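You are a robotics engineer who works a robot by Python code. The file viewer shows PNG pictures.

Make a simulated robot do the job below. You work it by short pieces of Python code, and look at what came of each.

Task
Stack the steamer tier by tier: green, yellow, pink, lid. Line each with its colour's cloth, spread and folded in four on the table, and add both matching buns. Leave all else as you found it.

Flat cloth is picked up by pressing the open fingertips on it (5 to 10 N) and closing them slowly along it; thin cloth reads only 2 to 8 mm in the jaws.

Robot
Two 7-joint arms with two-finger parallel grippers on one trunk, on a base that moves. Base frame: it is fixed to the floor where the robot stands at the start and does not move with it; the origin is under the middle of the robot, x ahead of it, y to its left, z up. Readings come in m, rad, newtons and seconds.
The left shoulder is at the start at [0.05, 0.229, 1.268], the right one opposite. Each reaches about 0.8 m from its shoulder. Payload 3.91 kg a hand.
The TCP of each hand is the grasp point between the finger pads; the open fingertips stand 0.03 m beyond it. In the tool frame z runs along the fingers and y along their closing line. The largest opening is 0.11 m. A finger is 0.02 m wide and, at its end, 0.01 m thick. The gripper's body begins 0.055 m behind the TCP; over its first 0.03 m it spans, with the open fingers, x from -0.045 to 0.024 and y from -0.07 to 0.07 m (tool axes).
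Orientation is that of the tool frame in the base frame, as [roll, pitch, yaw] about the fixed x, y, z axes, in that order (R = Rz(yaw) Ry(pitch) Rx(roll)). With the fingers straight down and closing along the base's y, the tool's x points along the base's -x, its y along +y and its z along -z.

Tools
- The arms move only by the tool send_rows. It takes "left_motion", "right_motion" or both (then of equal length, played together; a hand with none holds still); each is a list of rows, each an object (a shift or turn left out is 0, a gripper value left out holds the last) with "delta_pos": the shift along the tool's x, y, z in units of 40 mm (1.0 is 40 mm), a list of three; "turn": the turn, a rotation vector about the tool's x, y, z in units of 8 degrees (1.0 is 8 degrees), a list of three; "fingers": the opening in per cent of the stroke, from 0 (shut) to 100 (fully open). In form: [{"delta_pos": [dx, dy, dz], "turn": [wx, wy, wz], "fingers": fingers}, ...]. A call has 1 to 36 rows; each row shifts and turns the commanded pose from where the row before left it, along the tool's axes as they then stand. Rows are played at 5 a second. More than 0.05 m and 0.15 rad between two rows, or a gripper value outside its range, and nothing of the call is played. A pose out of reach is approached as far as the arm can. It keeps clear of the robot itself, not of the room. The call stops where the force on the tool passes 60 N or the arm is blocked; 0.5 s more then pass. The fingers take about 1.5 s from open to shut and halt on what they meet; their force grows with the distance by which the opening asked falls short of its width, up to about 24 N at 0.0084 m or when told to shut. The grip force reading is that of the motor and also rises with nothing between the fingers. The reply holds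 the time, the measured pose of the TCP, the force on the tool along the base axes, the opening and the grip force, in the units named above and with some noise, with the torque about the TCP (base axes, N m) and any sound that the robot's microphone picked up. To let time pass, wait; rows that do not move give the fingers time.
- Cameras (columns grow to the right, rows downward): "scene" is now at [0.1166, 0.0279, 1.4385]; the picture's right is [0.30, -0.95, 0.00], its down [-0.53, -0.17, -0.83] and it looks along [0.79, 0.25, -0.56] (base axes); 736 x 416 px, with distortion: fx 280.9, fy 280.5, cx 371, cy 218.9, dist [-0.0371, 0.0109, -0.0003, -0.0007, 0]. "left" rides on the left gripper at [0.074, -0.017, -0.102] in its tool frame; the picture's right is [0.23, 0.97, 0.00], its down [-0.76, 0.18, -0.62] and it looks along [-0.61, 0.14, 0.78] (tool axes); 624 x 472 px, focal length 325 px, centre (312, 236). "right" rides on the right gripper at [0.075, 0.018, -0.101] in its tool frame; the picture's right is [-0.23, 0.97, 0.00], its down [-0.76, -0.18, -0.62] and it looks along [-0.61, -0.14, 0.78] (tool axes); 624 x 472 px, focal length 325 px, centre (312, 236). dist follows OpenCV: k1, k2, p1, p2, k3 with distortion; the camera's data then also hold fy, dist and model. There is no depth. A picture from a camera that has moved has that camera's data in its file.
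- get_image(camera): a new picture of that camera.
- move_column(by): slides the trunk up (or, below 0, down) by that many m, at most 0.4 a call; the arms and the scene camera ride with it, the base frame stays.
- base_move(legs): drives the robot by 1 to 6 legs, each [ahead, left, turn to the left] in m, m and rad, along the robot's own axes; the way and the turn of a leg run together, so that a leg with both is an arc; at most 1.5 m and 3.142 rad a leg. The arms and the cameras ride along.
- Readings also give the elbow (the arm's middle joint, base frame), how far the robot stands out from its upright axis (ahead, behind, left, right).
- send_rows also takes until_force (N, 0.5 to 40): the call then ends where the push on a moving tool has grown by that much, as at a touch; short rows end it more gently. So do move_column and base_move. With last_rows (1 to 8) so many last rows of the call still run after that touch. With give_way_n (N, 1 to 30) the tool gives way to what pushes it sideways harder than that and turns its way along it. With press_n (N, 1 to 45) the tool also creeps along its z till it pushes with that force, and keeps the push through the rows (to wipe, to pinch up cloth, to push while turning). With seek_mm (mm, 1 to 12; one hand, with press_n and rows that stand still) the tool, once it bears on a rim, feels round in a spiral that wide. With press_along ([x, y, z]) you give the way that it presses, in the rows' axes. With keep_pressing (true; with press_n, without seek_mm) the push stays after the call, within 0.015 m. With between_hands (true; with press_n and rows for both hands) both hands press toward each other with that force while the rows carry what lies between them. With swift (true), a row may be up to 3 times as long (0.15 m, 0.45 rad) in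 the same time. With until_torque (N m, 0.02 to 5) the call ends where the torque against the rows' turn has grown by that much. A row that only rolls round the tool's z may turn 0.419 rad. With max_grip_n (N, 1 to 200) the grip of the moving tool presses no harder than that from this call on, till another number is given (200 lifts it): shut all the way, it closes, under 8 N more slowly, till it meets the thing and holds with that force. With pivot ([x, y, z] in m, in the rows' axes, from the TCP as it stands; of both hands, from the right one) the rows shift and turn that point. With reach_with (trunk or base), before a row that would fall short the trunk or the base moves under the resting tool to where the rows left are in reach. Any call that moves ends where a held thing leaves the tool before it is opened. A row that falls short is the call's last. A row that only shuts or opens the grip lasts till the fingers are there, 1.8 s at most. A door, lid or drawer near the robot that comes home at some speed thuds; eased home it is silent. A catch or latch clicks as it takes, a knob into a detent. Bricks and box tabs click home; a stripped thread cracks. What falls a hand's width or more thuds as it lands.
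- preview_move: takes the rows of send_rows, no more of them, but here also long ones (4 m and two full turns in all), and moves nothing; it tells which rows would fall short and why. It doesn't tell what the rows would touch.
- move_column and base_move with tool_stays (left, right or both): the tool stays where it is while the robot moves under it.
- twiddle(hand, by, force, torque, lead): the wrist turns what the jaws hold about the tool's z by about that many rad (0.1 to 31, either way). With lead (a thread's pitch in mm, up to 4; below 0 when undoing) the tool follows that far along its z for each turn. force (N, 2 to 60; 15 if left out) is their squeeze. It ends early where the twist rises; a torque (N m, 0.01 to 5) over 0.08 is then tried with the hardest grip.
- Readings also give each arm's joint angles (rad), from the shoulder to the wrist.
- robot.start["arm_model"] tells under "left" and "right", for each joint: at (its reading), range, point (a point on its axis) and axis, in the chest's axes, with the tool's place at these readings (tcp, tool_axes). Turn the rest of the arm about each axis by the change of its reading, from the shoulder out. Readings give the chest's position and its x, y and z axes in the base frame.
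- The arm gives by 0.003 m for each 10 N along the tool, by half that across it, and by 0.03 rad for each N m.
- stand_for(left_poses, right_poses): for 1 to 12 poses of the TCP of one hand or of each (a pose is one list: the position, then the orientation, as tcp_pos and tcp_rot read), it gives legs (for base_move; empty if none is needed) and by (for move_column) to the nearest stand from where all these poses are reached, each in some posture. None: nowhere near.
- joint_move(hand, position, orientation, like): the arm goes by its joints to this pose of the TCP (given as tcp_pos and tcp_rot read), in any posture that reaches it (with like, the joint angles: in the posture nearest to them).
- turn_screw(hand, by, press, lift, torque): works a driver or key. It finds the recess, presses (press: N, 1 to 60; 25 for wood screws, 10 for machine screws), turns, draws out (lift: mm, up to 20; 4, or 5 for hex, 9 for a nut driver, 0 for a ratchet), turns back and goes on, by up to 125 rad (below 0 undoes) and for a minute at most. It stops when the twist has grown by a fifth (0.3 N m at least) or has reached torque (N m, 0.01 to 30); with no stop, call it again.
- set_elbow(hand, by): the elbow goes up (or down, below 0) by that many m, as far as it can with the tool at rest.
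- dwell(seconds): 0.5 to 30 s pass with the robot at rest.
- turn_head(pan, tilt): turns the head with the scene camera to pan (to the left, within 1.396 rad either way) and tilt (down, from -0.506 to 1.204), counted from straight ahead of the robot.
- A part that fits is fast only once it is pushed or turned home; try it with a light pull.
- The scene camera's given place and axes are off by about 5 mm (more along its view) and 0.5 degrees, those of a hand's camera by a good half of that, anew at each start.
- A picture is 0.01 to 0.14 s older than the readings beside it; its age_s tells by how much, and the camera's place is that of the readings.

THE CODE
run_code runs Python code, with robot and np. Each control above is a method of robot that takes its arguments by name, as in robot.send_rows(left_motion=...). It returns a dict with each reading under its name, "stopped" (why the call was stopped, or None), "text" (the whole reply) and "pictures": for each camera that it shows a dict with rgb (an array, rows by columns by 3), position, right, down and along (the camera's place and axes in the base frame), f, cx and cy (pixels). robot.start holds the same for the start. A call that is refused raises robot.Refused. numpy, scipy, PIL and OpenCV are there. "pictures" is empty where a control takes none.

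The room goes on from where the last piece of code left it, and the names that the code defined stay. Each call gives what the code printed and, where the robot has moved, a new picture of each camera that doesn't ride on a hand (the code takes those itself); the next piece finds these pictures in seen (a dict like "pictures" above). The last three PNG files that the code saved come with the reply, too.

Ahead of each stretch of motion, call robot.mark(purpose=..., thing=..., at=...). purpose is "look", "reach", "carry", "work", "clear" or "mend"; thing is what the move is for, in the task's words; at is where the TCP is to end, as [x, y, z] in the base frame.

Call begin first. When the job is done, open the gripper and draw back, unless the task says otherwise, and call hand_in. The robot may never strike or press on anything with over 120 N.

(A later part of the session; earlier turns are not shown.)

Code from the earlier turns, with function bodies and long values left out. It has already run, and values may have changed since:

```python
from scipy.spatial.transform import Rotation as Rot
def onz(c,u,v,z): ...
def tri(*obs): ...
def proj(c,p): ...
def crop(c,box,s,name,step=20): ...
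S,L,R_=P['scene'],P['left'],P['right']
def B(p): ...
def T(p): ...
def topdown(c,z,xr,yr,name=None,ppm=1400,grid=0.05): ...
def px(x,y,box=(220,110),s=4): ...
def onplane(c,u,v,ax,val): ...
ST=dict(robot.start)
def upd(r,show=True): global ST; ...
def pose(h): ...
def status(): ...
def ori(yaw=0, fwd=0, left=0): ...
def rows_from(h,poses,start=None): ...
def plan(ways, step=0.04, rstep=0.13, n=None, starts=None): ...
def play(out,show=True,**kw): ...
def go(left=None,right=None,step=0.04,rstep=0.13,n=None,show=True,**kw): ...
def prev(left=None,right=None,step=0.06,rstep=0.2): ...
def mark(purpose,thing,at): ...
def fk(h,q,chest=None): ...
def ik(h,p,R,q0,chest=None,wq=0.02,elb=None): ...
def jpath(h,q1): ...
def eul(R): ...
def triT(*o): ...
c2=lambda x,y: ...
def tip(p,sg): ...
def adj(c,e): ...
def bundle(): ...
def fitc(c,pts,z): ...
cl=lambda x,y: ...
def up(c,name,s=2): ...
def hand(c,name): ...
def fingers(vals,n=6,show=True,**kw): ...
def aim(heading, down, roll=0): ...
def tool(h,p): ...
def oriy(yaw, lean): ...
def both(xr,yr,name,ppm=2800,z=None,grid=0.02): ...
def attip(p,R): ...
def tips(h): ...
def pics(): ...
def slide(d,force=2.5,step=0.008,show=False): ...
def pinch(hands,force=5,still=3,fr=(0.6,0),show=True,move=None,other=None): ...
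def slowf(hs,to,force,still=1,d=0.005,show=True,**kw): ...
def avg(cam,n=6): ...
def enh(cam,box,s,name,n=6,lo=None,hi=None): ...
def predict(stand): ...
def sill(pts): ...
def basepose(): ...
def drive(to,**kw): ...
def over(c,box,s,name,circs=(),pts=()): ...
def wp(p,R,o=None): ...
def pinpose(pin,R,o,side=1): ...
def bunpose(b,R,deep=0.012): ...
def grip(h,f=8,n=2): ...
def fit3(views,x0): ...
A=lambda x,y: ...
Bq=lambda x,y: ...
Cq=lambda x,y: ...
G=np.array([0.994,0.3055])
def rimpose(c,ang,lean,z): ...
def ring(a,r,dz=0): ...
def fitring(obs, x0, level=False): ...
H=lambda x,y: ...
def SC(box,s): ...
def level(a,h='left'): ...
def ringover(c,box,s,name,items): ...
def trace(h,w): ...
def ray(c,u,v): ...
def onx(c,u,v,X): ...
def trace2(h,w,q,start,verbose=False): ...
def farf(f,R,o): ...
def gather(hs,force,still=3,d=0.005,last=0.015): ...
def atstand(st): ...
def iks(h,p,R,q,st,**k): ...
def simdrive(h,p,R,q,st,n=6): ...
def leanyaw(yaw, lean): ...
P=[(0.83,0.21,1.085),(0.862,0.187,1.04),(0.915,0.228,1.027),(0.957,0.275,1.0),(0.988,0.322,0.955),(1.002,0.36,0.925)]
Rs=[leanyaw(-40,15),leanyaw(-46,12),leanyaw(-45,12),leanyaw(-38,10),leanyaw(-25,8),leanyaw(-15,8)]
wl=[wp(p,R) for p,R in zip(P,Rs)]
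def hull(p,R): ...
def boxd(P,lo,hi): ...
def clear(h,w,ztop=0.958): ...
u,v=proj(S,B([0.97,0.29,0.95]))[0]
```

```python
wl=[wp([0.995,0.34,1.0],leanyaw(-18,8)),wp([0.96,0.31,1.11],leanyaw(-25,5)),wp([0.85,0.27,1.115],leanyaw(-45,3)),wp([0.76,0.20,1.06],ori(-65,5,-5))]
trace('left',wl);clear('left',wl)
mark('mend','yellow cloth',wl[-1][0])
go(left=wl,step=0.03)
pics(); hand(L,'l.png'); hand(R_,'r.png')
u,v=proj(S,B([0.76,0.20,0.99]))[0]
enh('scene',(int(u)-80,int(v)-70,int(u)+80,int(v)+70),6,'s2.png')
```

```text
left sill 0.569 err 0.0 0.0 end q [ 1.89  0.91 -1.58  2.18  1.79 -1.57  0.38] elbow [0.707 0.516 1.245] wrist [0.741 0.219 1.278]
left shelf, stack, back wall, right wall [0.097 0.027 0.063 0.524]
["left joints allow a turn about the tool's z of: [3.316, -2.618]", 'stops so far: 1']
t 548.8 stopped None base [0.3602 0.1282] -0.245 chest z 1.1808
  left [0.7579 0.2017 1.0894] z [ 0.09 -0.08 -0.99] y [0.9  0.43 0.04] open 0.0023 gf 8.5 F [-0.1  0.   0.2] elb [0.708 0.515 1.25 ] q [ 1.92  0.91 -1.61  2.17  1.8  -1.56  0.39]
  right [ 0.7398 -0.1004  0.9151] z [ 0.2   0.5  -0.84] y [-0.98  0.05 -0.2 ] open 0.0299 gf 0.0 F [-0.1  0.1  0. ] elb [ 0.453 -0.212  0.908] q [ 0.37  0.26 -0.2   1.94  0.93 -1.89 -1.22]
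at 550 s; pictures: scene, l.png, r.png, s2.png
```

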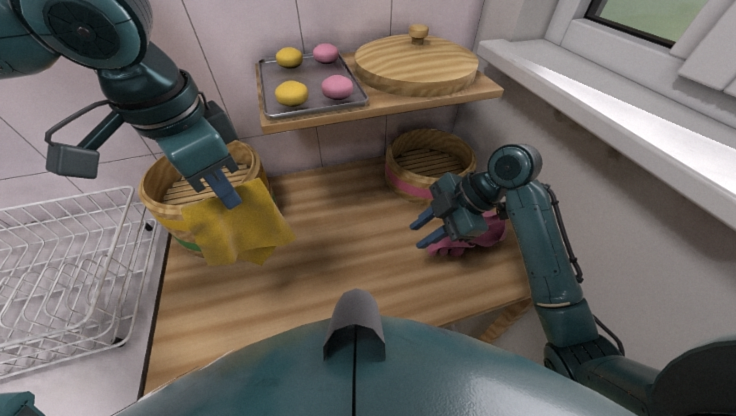

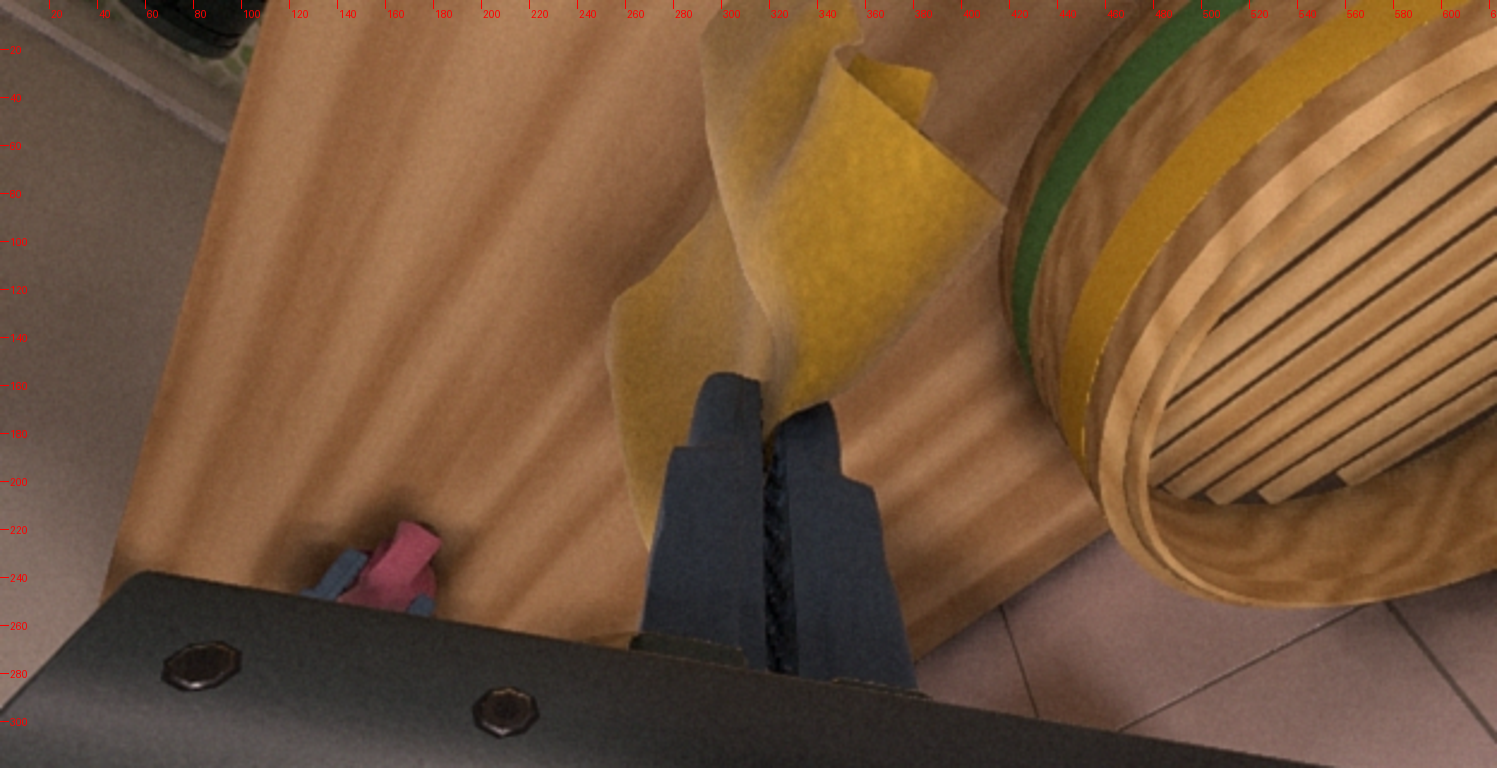

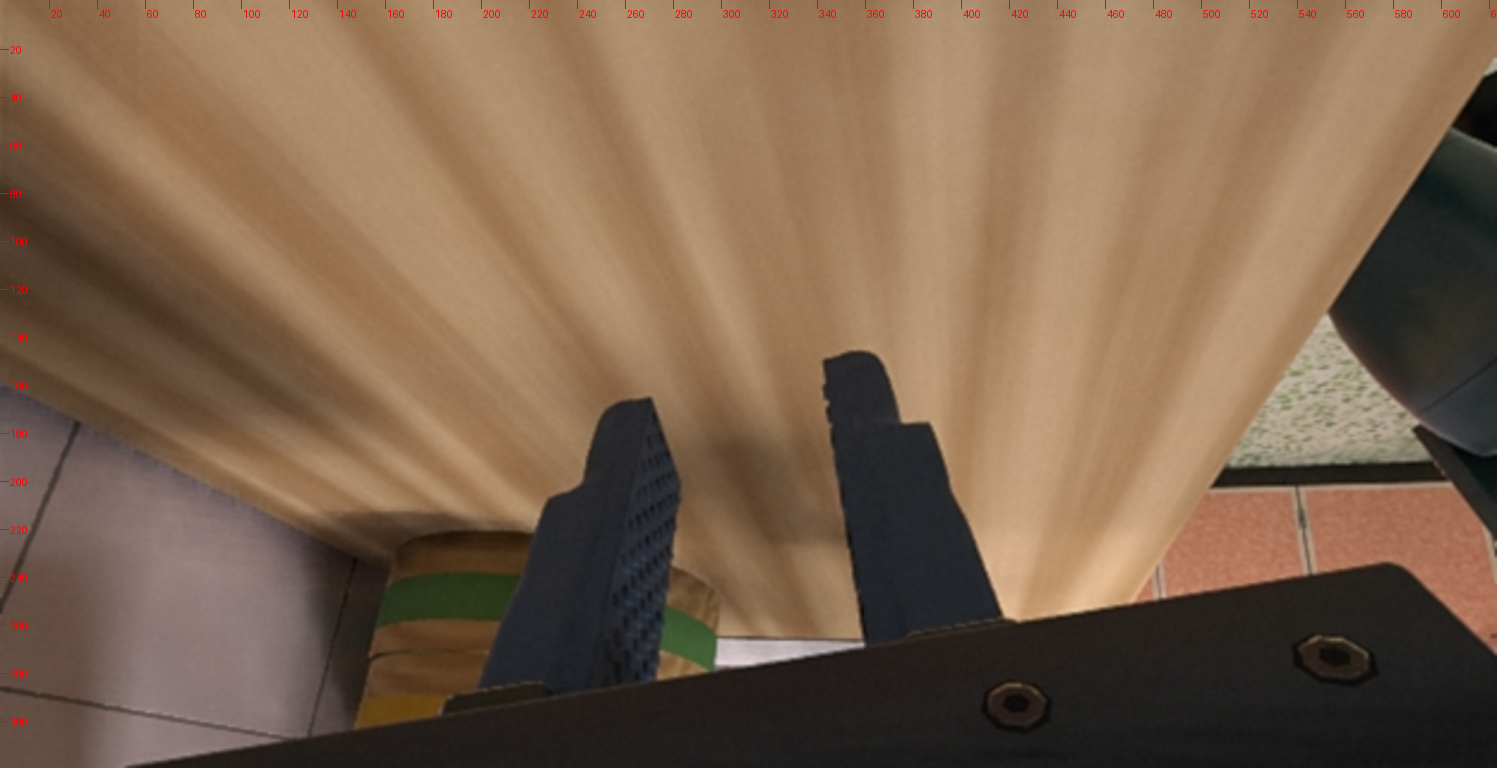

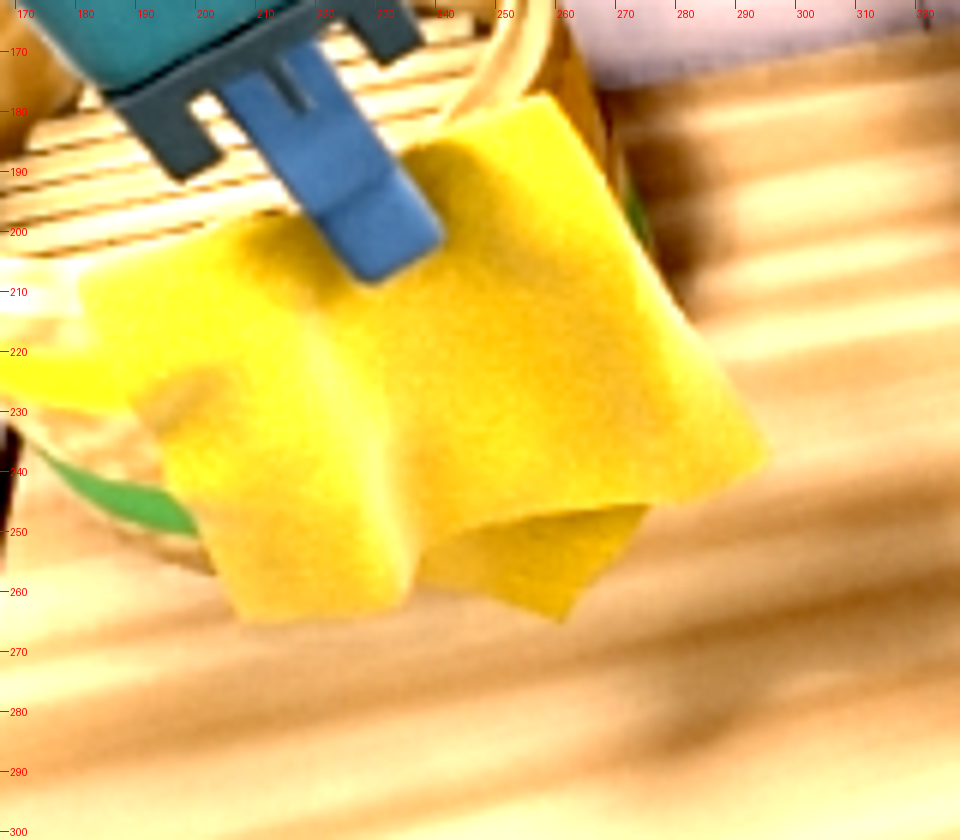

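```python
SF2=S;RS_=(0.269,0.229,0.004)
simdrive('right',*pose('right'),np.array(ST['right_joint angles']),RS_)
drive(RS_,tool_stays='both')
pics(); hand(L,'l.png')
u,v=proj(S,B([0.76,0.19,0.99]))[0]
enh('scene',(int(u)-60,int(v)-60,int(u)+60,int(v)+60),8,'s2.png')
```

```text
right [ 0.37  0.53  0.16  1.66  1.06 -1.87 -1.43] 0.0 0.0 elbow [ 0.436 -0.159  0.94 ] wrist [ 0.702 -0.195  1.076] sill 0.133
t 553.6 stopped None base [0.2678 0.2309] 0.002 chest z 1.1802
  left [0.7598 0.2057 1.0892] z [ 0.09 -0.09 -0.99] y [0.9  0.43 0.04] open 0.0023 gf 8.0 F [ 0.  -0.3  0.3] elb [0.616 0.494 1.257] q [ 1.83  0.17 -1.61  1.37  1.77 -1.51  0.07]
  right [ 0.7431 -0.0973  0.9146] z [ 0.19  0.5  -0.84] y [-0.98  0.04 -0.19] open 0.0299 gf 0.0 F [ 0.   0.1 -0.1] elb [ 0.438 -0.16   0.943] q [ 0.39  0.54  0.14  1.64  1.08 -1.86 -1.44]
[-0.10263391622100092, 0.08913544437226081, 0.249] ['stops so far: 1']
at 554 s; pictures: scene, l.png, s2.png
```

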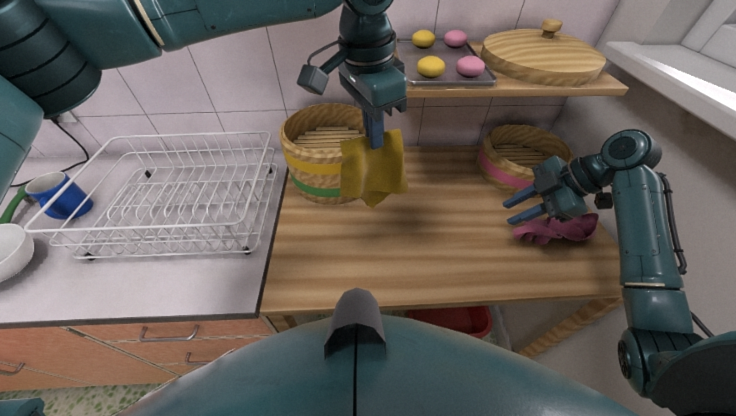

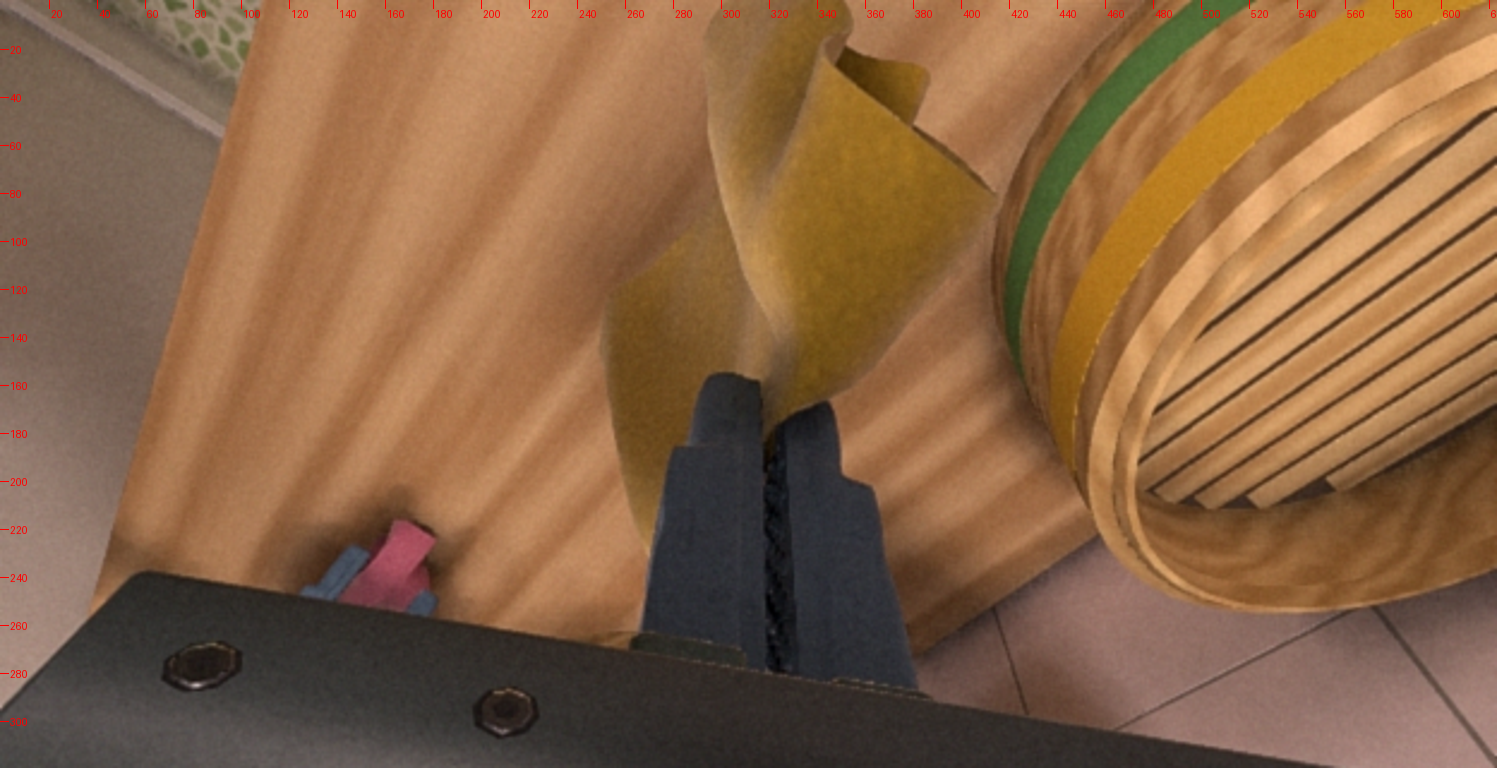

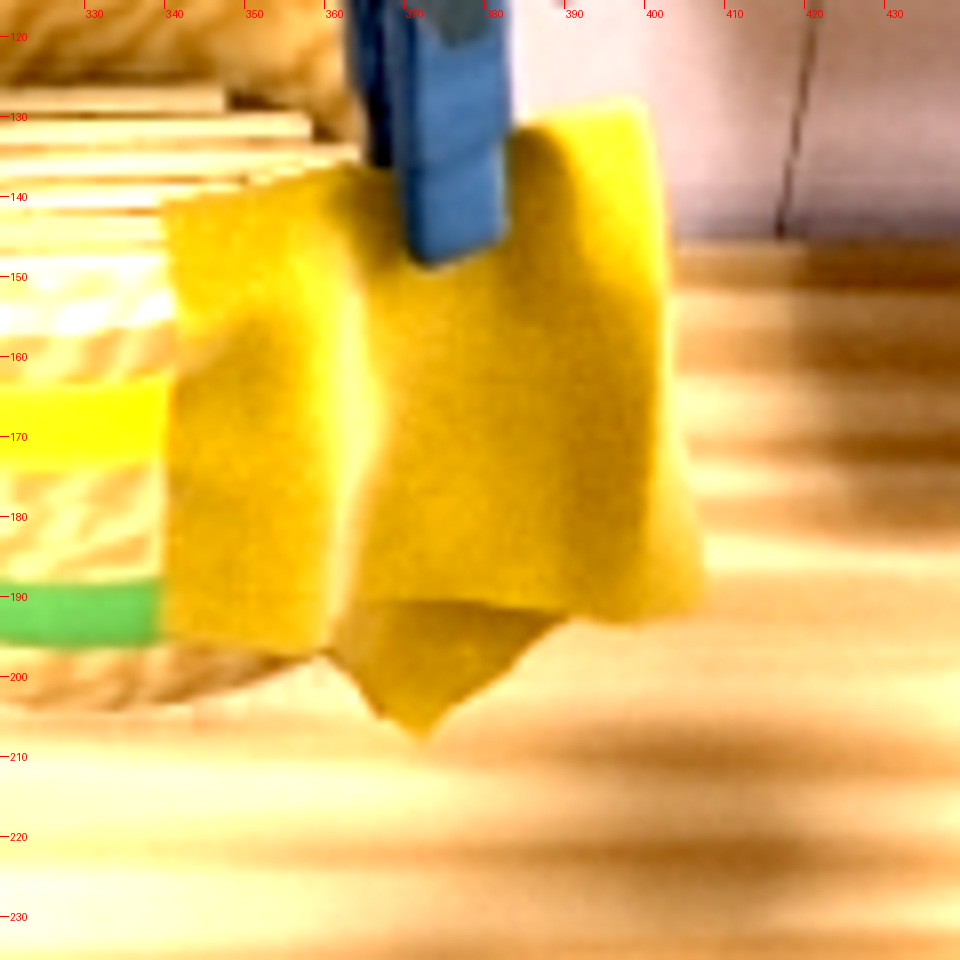

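```python
status()
pics()
import inspect
from PIL import Image
Image.fromarray(S['rgb']).resize((1472,832),Image.LANCZOS).save('s.png')
hand(L,'l.png'); hand(R_,'r.png')
```

```text
t 553.6 stopped None base [0.2678 0.2309] 0.002 chest z 1.1802
  left [0.7598 0.2057 1.0892] z [ 0.09 -0.09 -0.99] y [0.9  0.43 0.04] open 0.0023 gf 8.0 F [ 0.  -0.3  0.3] elb [0.616 0.494 1.257] q [ 1.83  0.17 -1.61  1.37  1.77 -1.51  0.07]
  right [ 0.7431 -0.0973  0.9146] z [ 0.19  0.5  -0.84] y [-0.98  0.04 -0.19] open 0.0299 gf 0.0 F [ 0.   0.1 -0.1] elb [ 0.438 -0.16   0.943] q [ 0.39  0.54  0.14  1.64  1.08 -1.86 -1.44]
at 554 s; pictures: s.png, l.png, r.png
```

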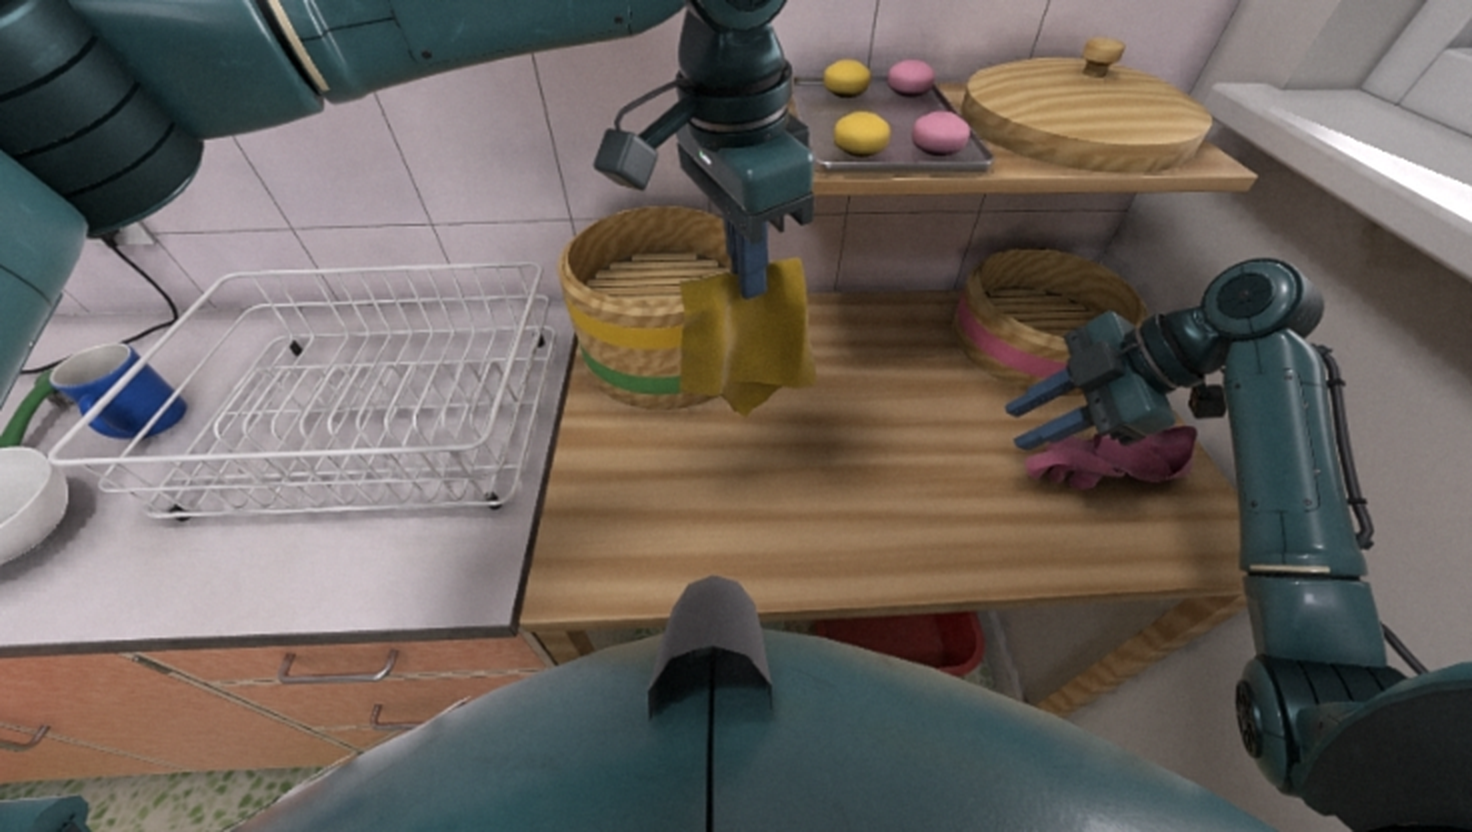

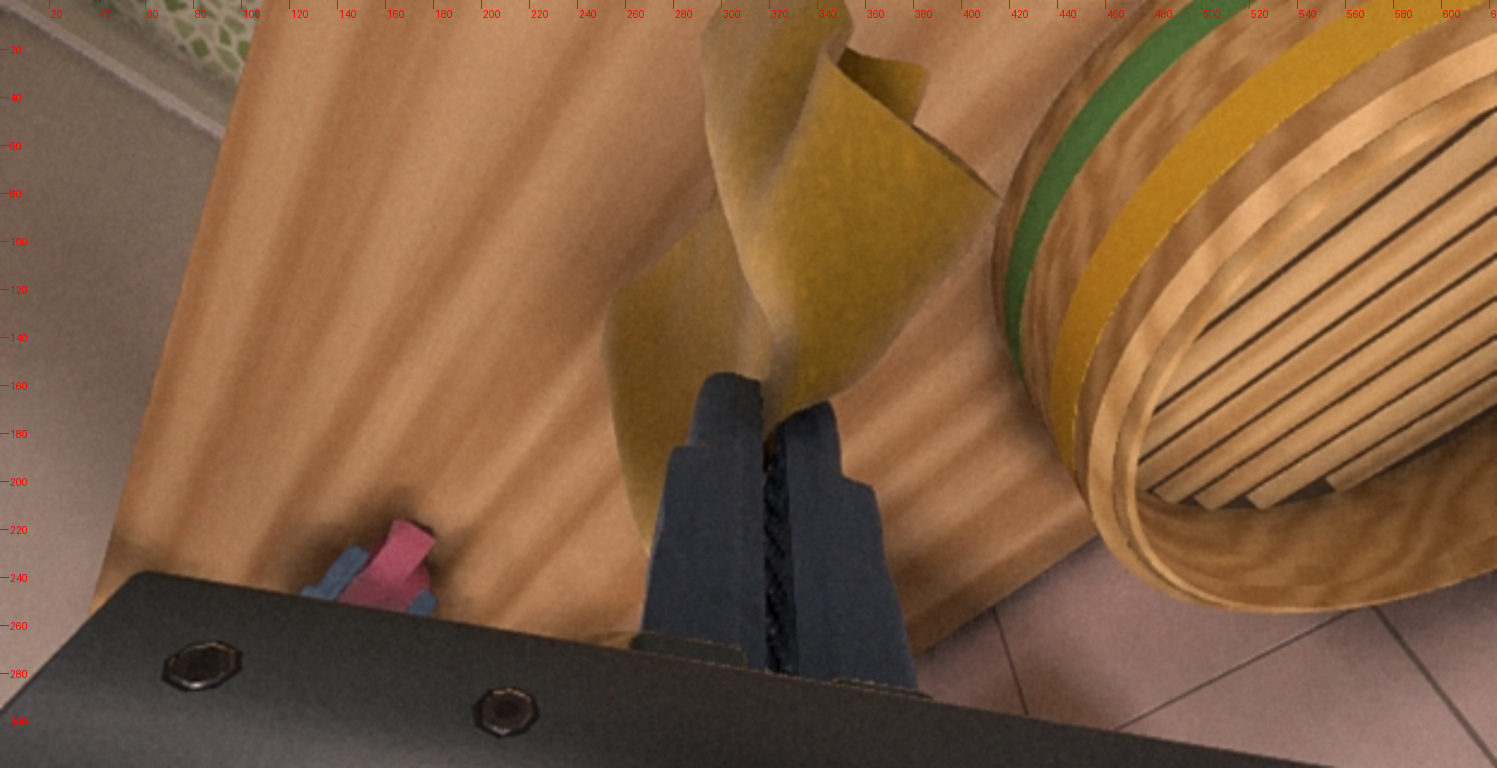

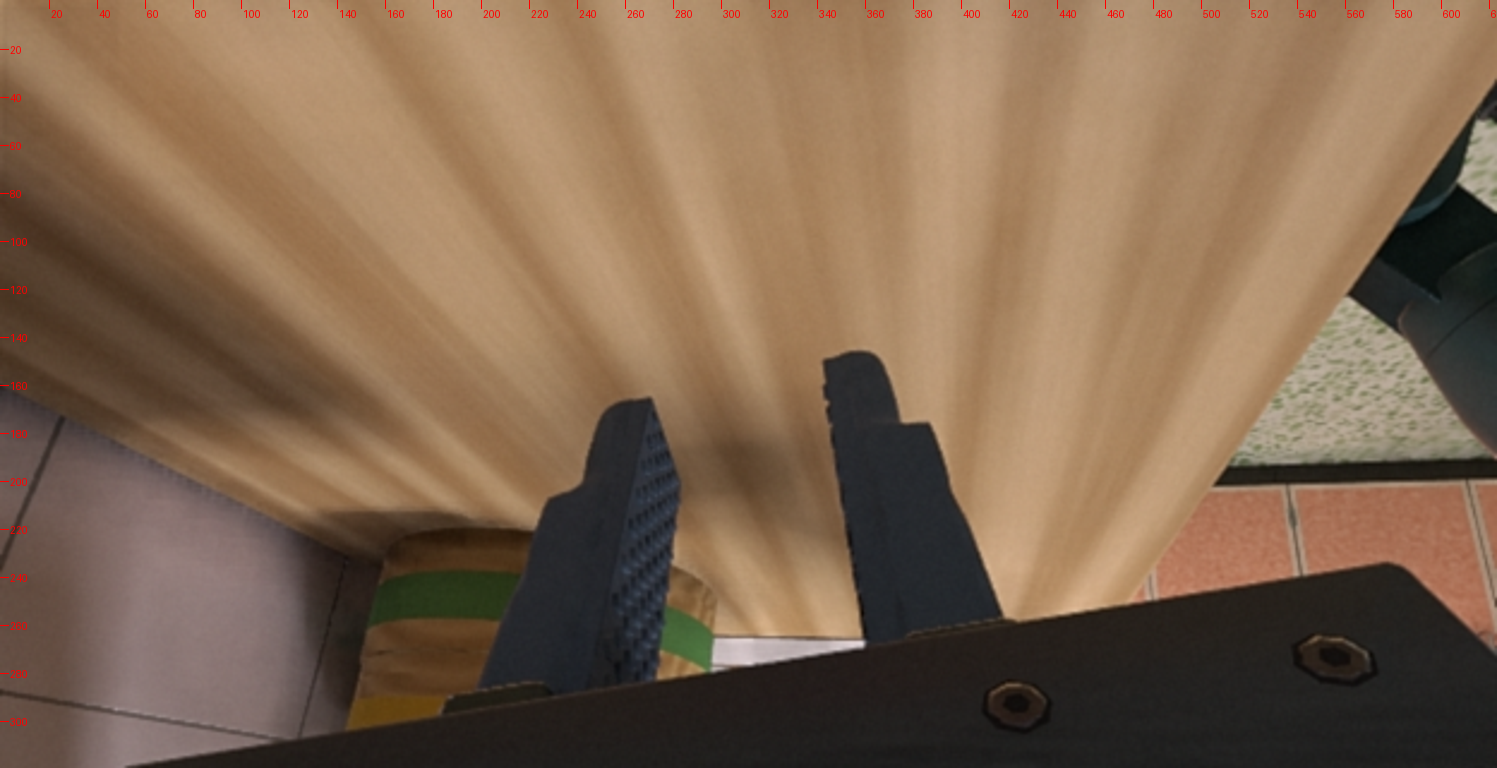

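```python
enh('scene',(325,115,425,220),9,'s.png',n=10)
Image.fromarray(L['rgb']).resize((1248,944),Image.LANCZOS).save('l.png')
print(tips('left'))
print(onx(S,372,208,0.76),onx(S,342,141,0.76),onx(S,400,130,0.76),onx(S,407,192,0.76),onx(S,342,198,0.76))
```

```text
[0.7624 0.203  1.0594]
[0.76   0.2058 0.9048] [0.76   0.2547 1.0671] [0.76   0.1622 1.0846] [0.76   0.1377 0.9475] [0.76   0.2648 0.9368]
at 554 s; pictures: s.png, l.png
```

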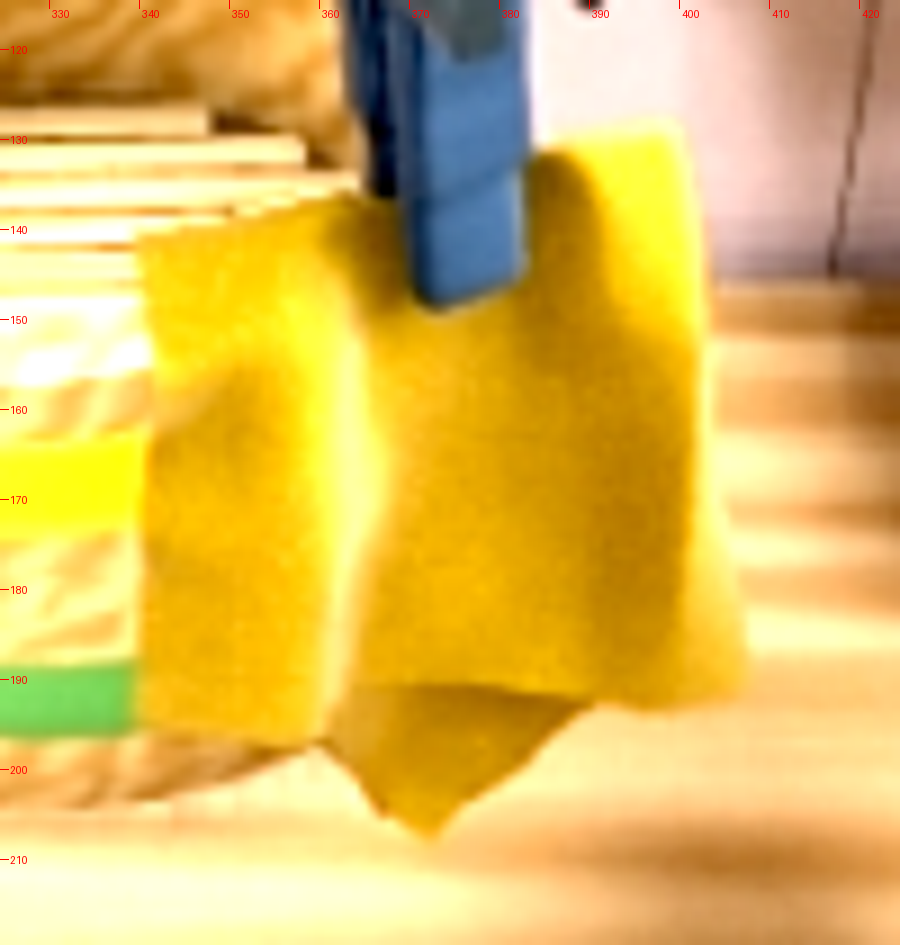

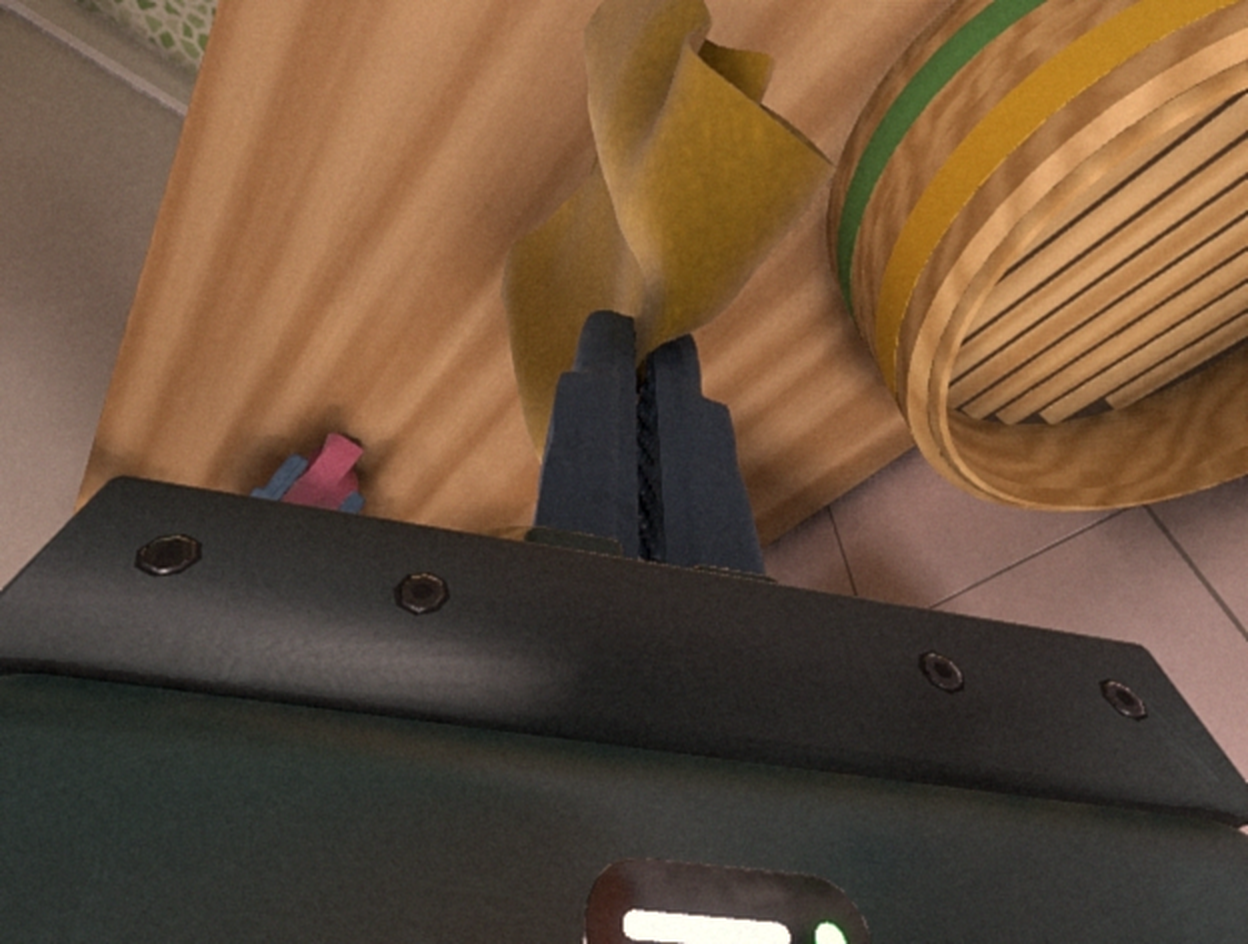

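```python
wl=[wp((0.71,0.22,1.06),oriy(-90,45))]
wr=[wp((0.71,0.02,1.0),aim(90,40),0.03),wp((0.71,0.125,1.135),aim(90,30),0.03)]
trace('left',wl);trace('right',wr)
wl2=[wp((0.735,0.212,1.06),oriy(-78,25)),wl[0]]
prev(left=wl2,right=wr)
print(oriy(-90,45).round(2),aim(90,30).round(2))
```

```text
left sill 0.584 err 0.0 0.0 end q [ 1.48  0.67 -1.35  1.83  1.89 -1.04 -0.49] elbow [0.571 0.637 1.162] wrist [0.71  0.376 1.216]
right sill 0.141 err 0.0 0.0 end q [ 0.82  0.3  -0.02  1.84  1.59 -1.93 -0.54] elbow [ 0.55  -0.09   0.992] wrist [ 0.71  -0.066  1.245]
every row is in reach
[[-0.    1.    0.  ]
 [ 0.71  0.   -0.71]
 [-0.71  0.   -0.71]] [[-0.   -1.    0.  ]
 [-0.5   0.    0.87]
 [-0.87  0.   -0.5 ]]
at 554 s; pictures: scene
```

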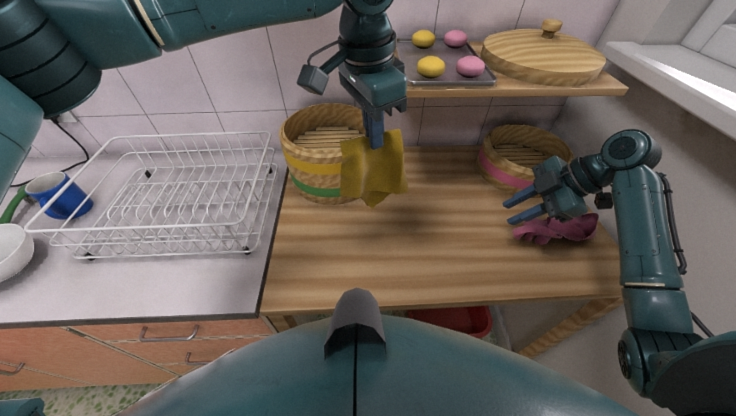

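```python
mark('mend','yellow cloth',wr[-1][0])
go(left=wl2,right=wr)
pics()
enh('scene',(310,90,450,230),7,'s.png',n=8)
hand(L,'l.png'); hand(R_,'r.png')
```

```text
["left joints allow a turn about the tool's z of: [2.443, -4.014]", "right joints allow a turn about the tool's z of: [3.665, -2.443]", 'stops so far: 1']
t 556.6 stopped None base [0.2677 0.231 ] 0.002 chest z 1.1799
  left [0.7094 0.2418 1.0815] z [ 0.   -0.71 -0.7 ] y [ 1. -0.  0.] open 0.0022 gf 8.7 F [-0.9  0.2  0.2] elb [0.57  0.638 1.16 ] q [ 1.48  0.67 -1.34  1.83  1.89 -1.04 -0.49]
  right [0.7093 0.0996 1.1505] z [ 0.    0.87 -0.5 ] y [-1.  0. -0.] open 0.0299 gf 0.1 F [ 0.  -0.3 -0.1] elb [ 0.533 -0.162  1.023] q [ 0.86  0.58 -0.26  1.84  1.79 -1.65 -0.57]
at 557 s; pictures: scene, s.png, l.png, r.png
```

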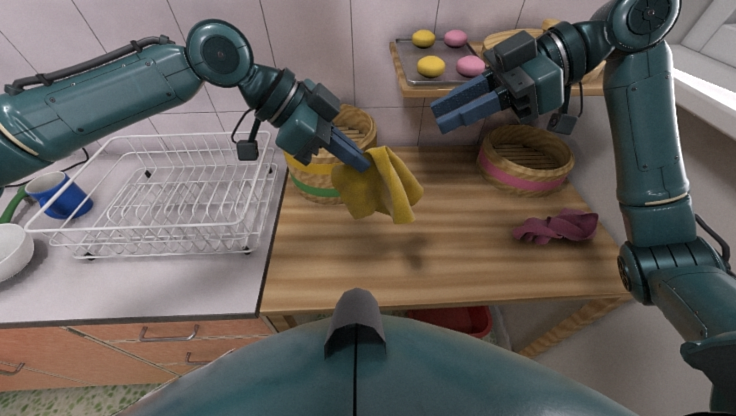

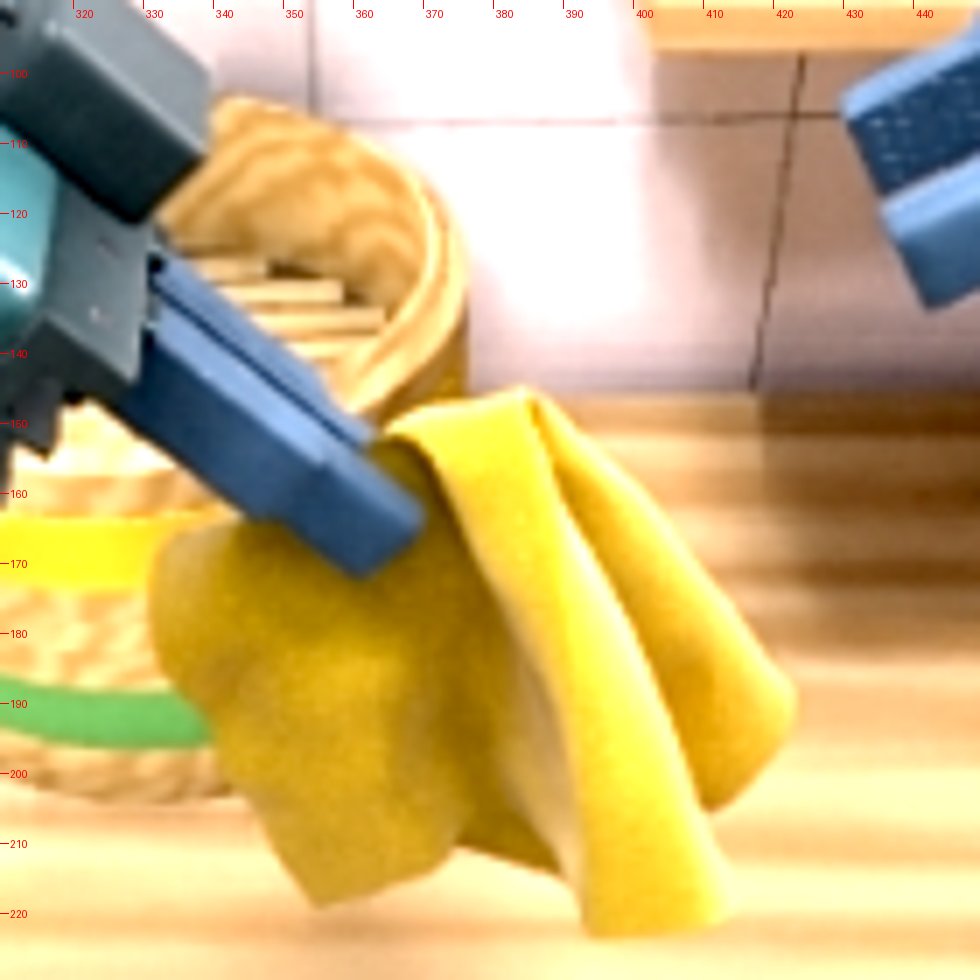

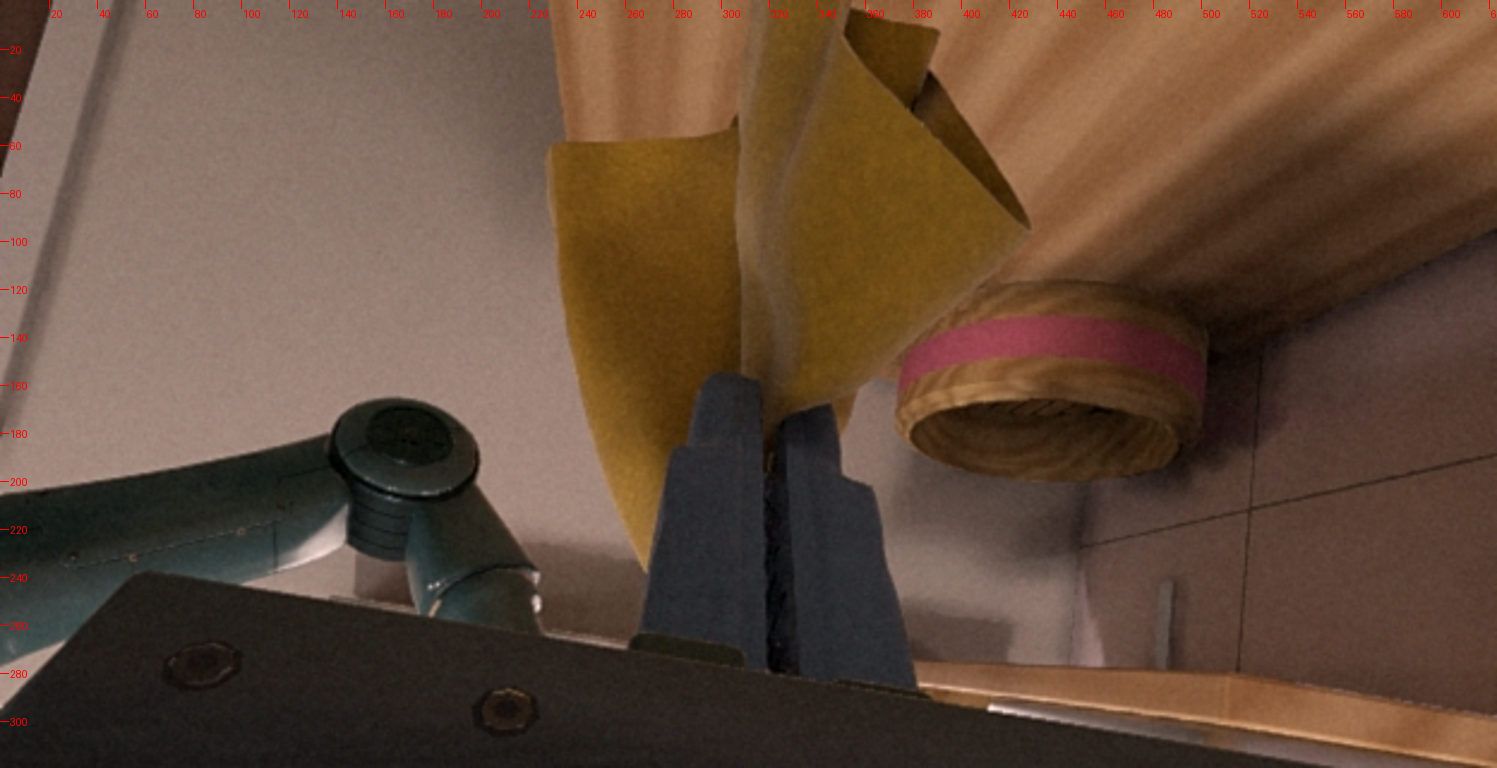

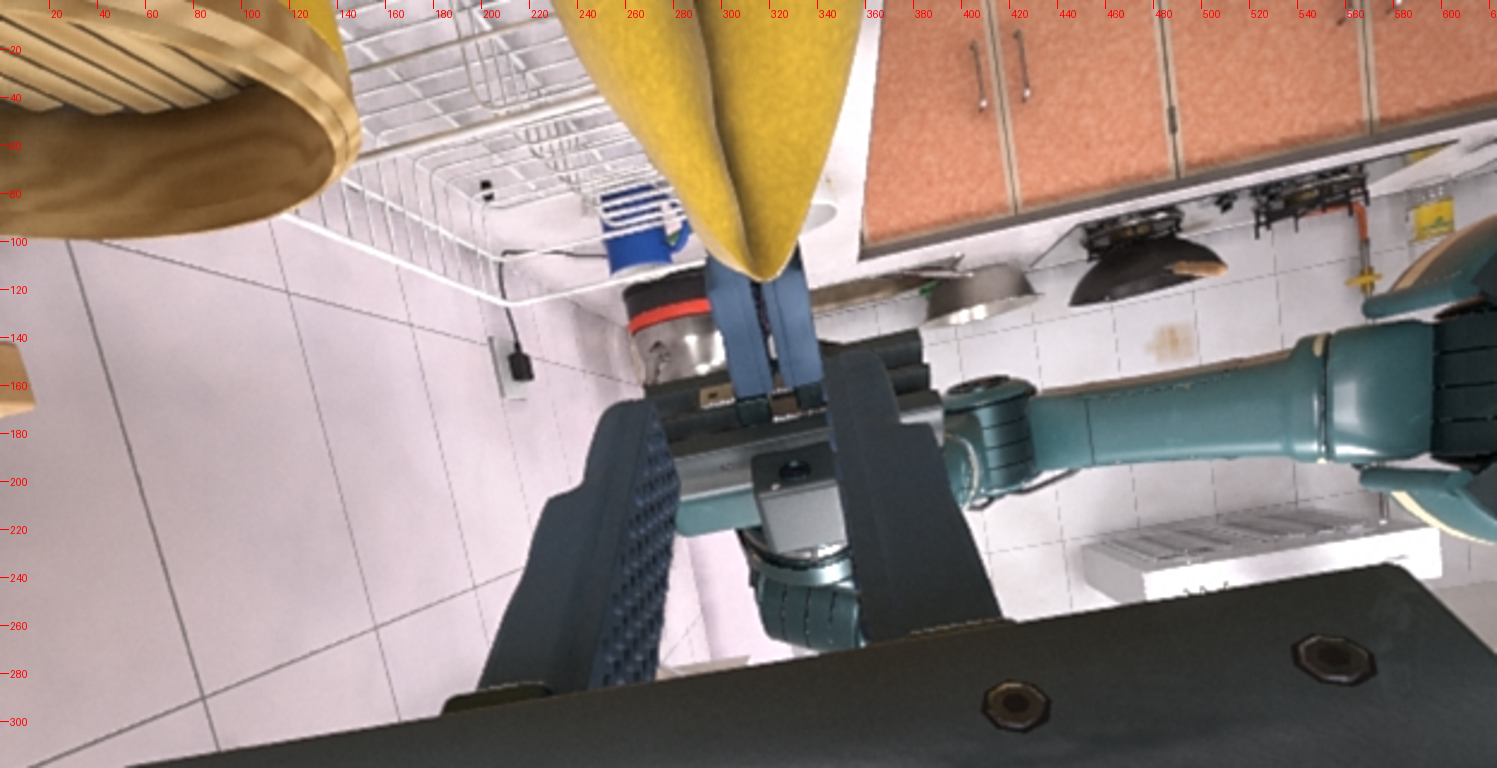

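```python
print(triT((S,385,145),(R_,318,117)))
print('tips',tips('left'),tips('right'))
for n_,uv in dict(frontcrease=(413,220),frontcrease2=(393,223),back=(423,190),corner=(355,219),openend=(331,175)).items(): print(n_,onx(S,*uv,0.70).round(3))
print(triT((S,393,223),(L,228,60)))
print(proj(S,B(tips('left'))),proj(R_,B(tips('left'))))
Image.fromarray(R_['rgb']).resize((1248,944),Image.LANCZOS).save('r.png')
```

```text
(array([0.7037, 0.1905, 1.0947]), [0.0014, 0.0014])
tips [0.7095 0.2205 1.0604] [0.7093 0.1255 1.1355]
frontcrease [0.7   0.133 0.933]
frontcrease2 [0.7   0.17  0.927]
back [0.7   0.125 1.009]
corner [0.7   0.24  0.942]
openend [0.7   0.272 1.047]
(array([0.6519, 0.1779, 0.9854]), [0.0001, 0.0001])
[[364.2358 163.2655]] [[304.314   79.9888]]
at 557 s; pictures: r.png
```

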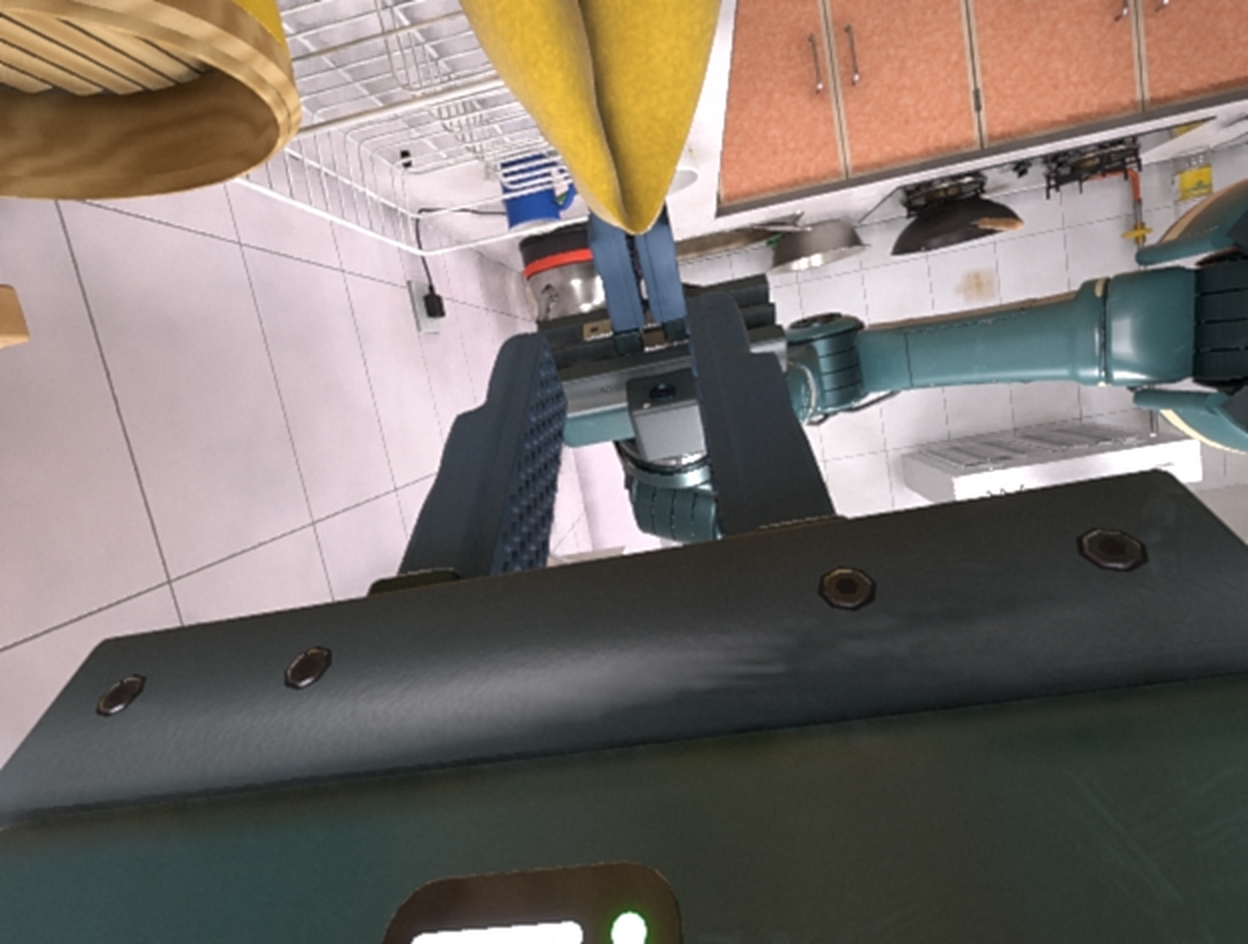

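```python
Rr=aim(90,40)
tp=np.array([0.7045,0.199,1.068])
wr=[wp(tp-0.045*Rr[:,2],Rr,0.045),wp(tp,Rr,0.045)]
trace('right',wr);prev(right=wr)
print([ (j['range']) for j in robot.start['arm_model']['right']['joints']] if 'joints' in robot.start['arm_model']['right'] else robot.start['arm_model']['right'])
```

```text
right sill 0.179 err 0.0 0.0 end q [ 0.86  0.47 -0.49  1.9   1.54 -1.59 -0.49] elbow [ 0.545 -0.128  1.01 ] wrist [0.705 0.03  1.209]
every row is in reach
{'at': [0.81751, -0.3002, 0.14207, 1.21353, -0.34505, -2.01062, -0.02147], 'range': [[-1.15192, 2.96706], [-0.40143, 2.56563], [-2.56563, 2.56563], [0.03491, 2.51327], [-2.86234, 2.86234], [-2.00713, 2.00713], [-3.00197, 3.00197]], 'point': [[0.05, -0.1646, 0.0], [0.05, -0.229, 0.0], [0.1148, -0.2015, -0.0608], [0.2802, -0.1401, -0.1887], [0.3753, -0.1358, -0.1654], [0.5603, -0.1406, -0.0795], [0.56, -0.1408, -0.1345]], 'axis': [[0.0, -1.0, 0.0], [-0.684, 0.0, -0.7294], [0.6968, 0.2956, -0.6535], [0.1166, -0.9457, -0.3035], [0.9067, -0.0234, 0.4211], [-0.0274, -0.9996, 0.0035], [-0.0053, -0.0033, -1.0]], 'slides': [False, False, False, False, False, False, False], 'tcp': [0.5593, -0.1412, -0.2695], 'tool_axes': [[-1.0, 0.006, 0.0052], [0.006, 1.0, -0.0033], [-0.0053, -0.0033, -1.0]]}
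at 557 s; pictures: scene
```

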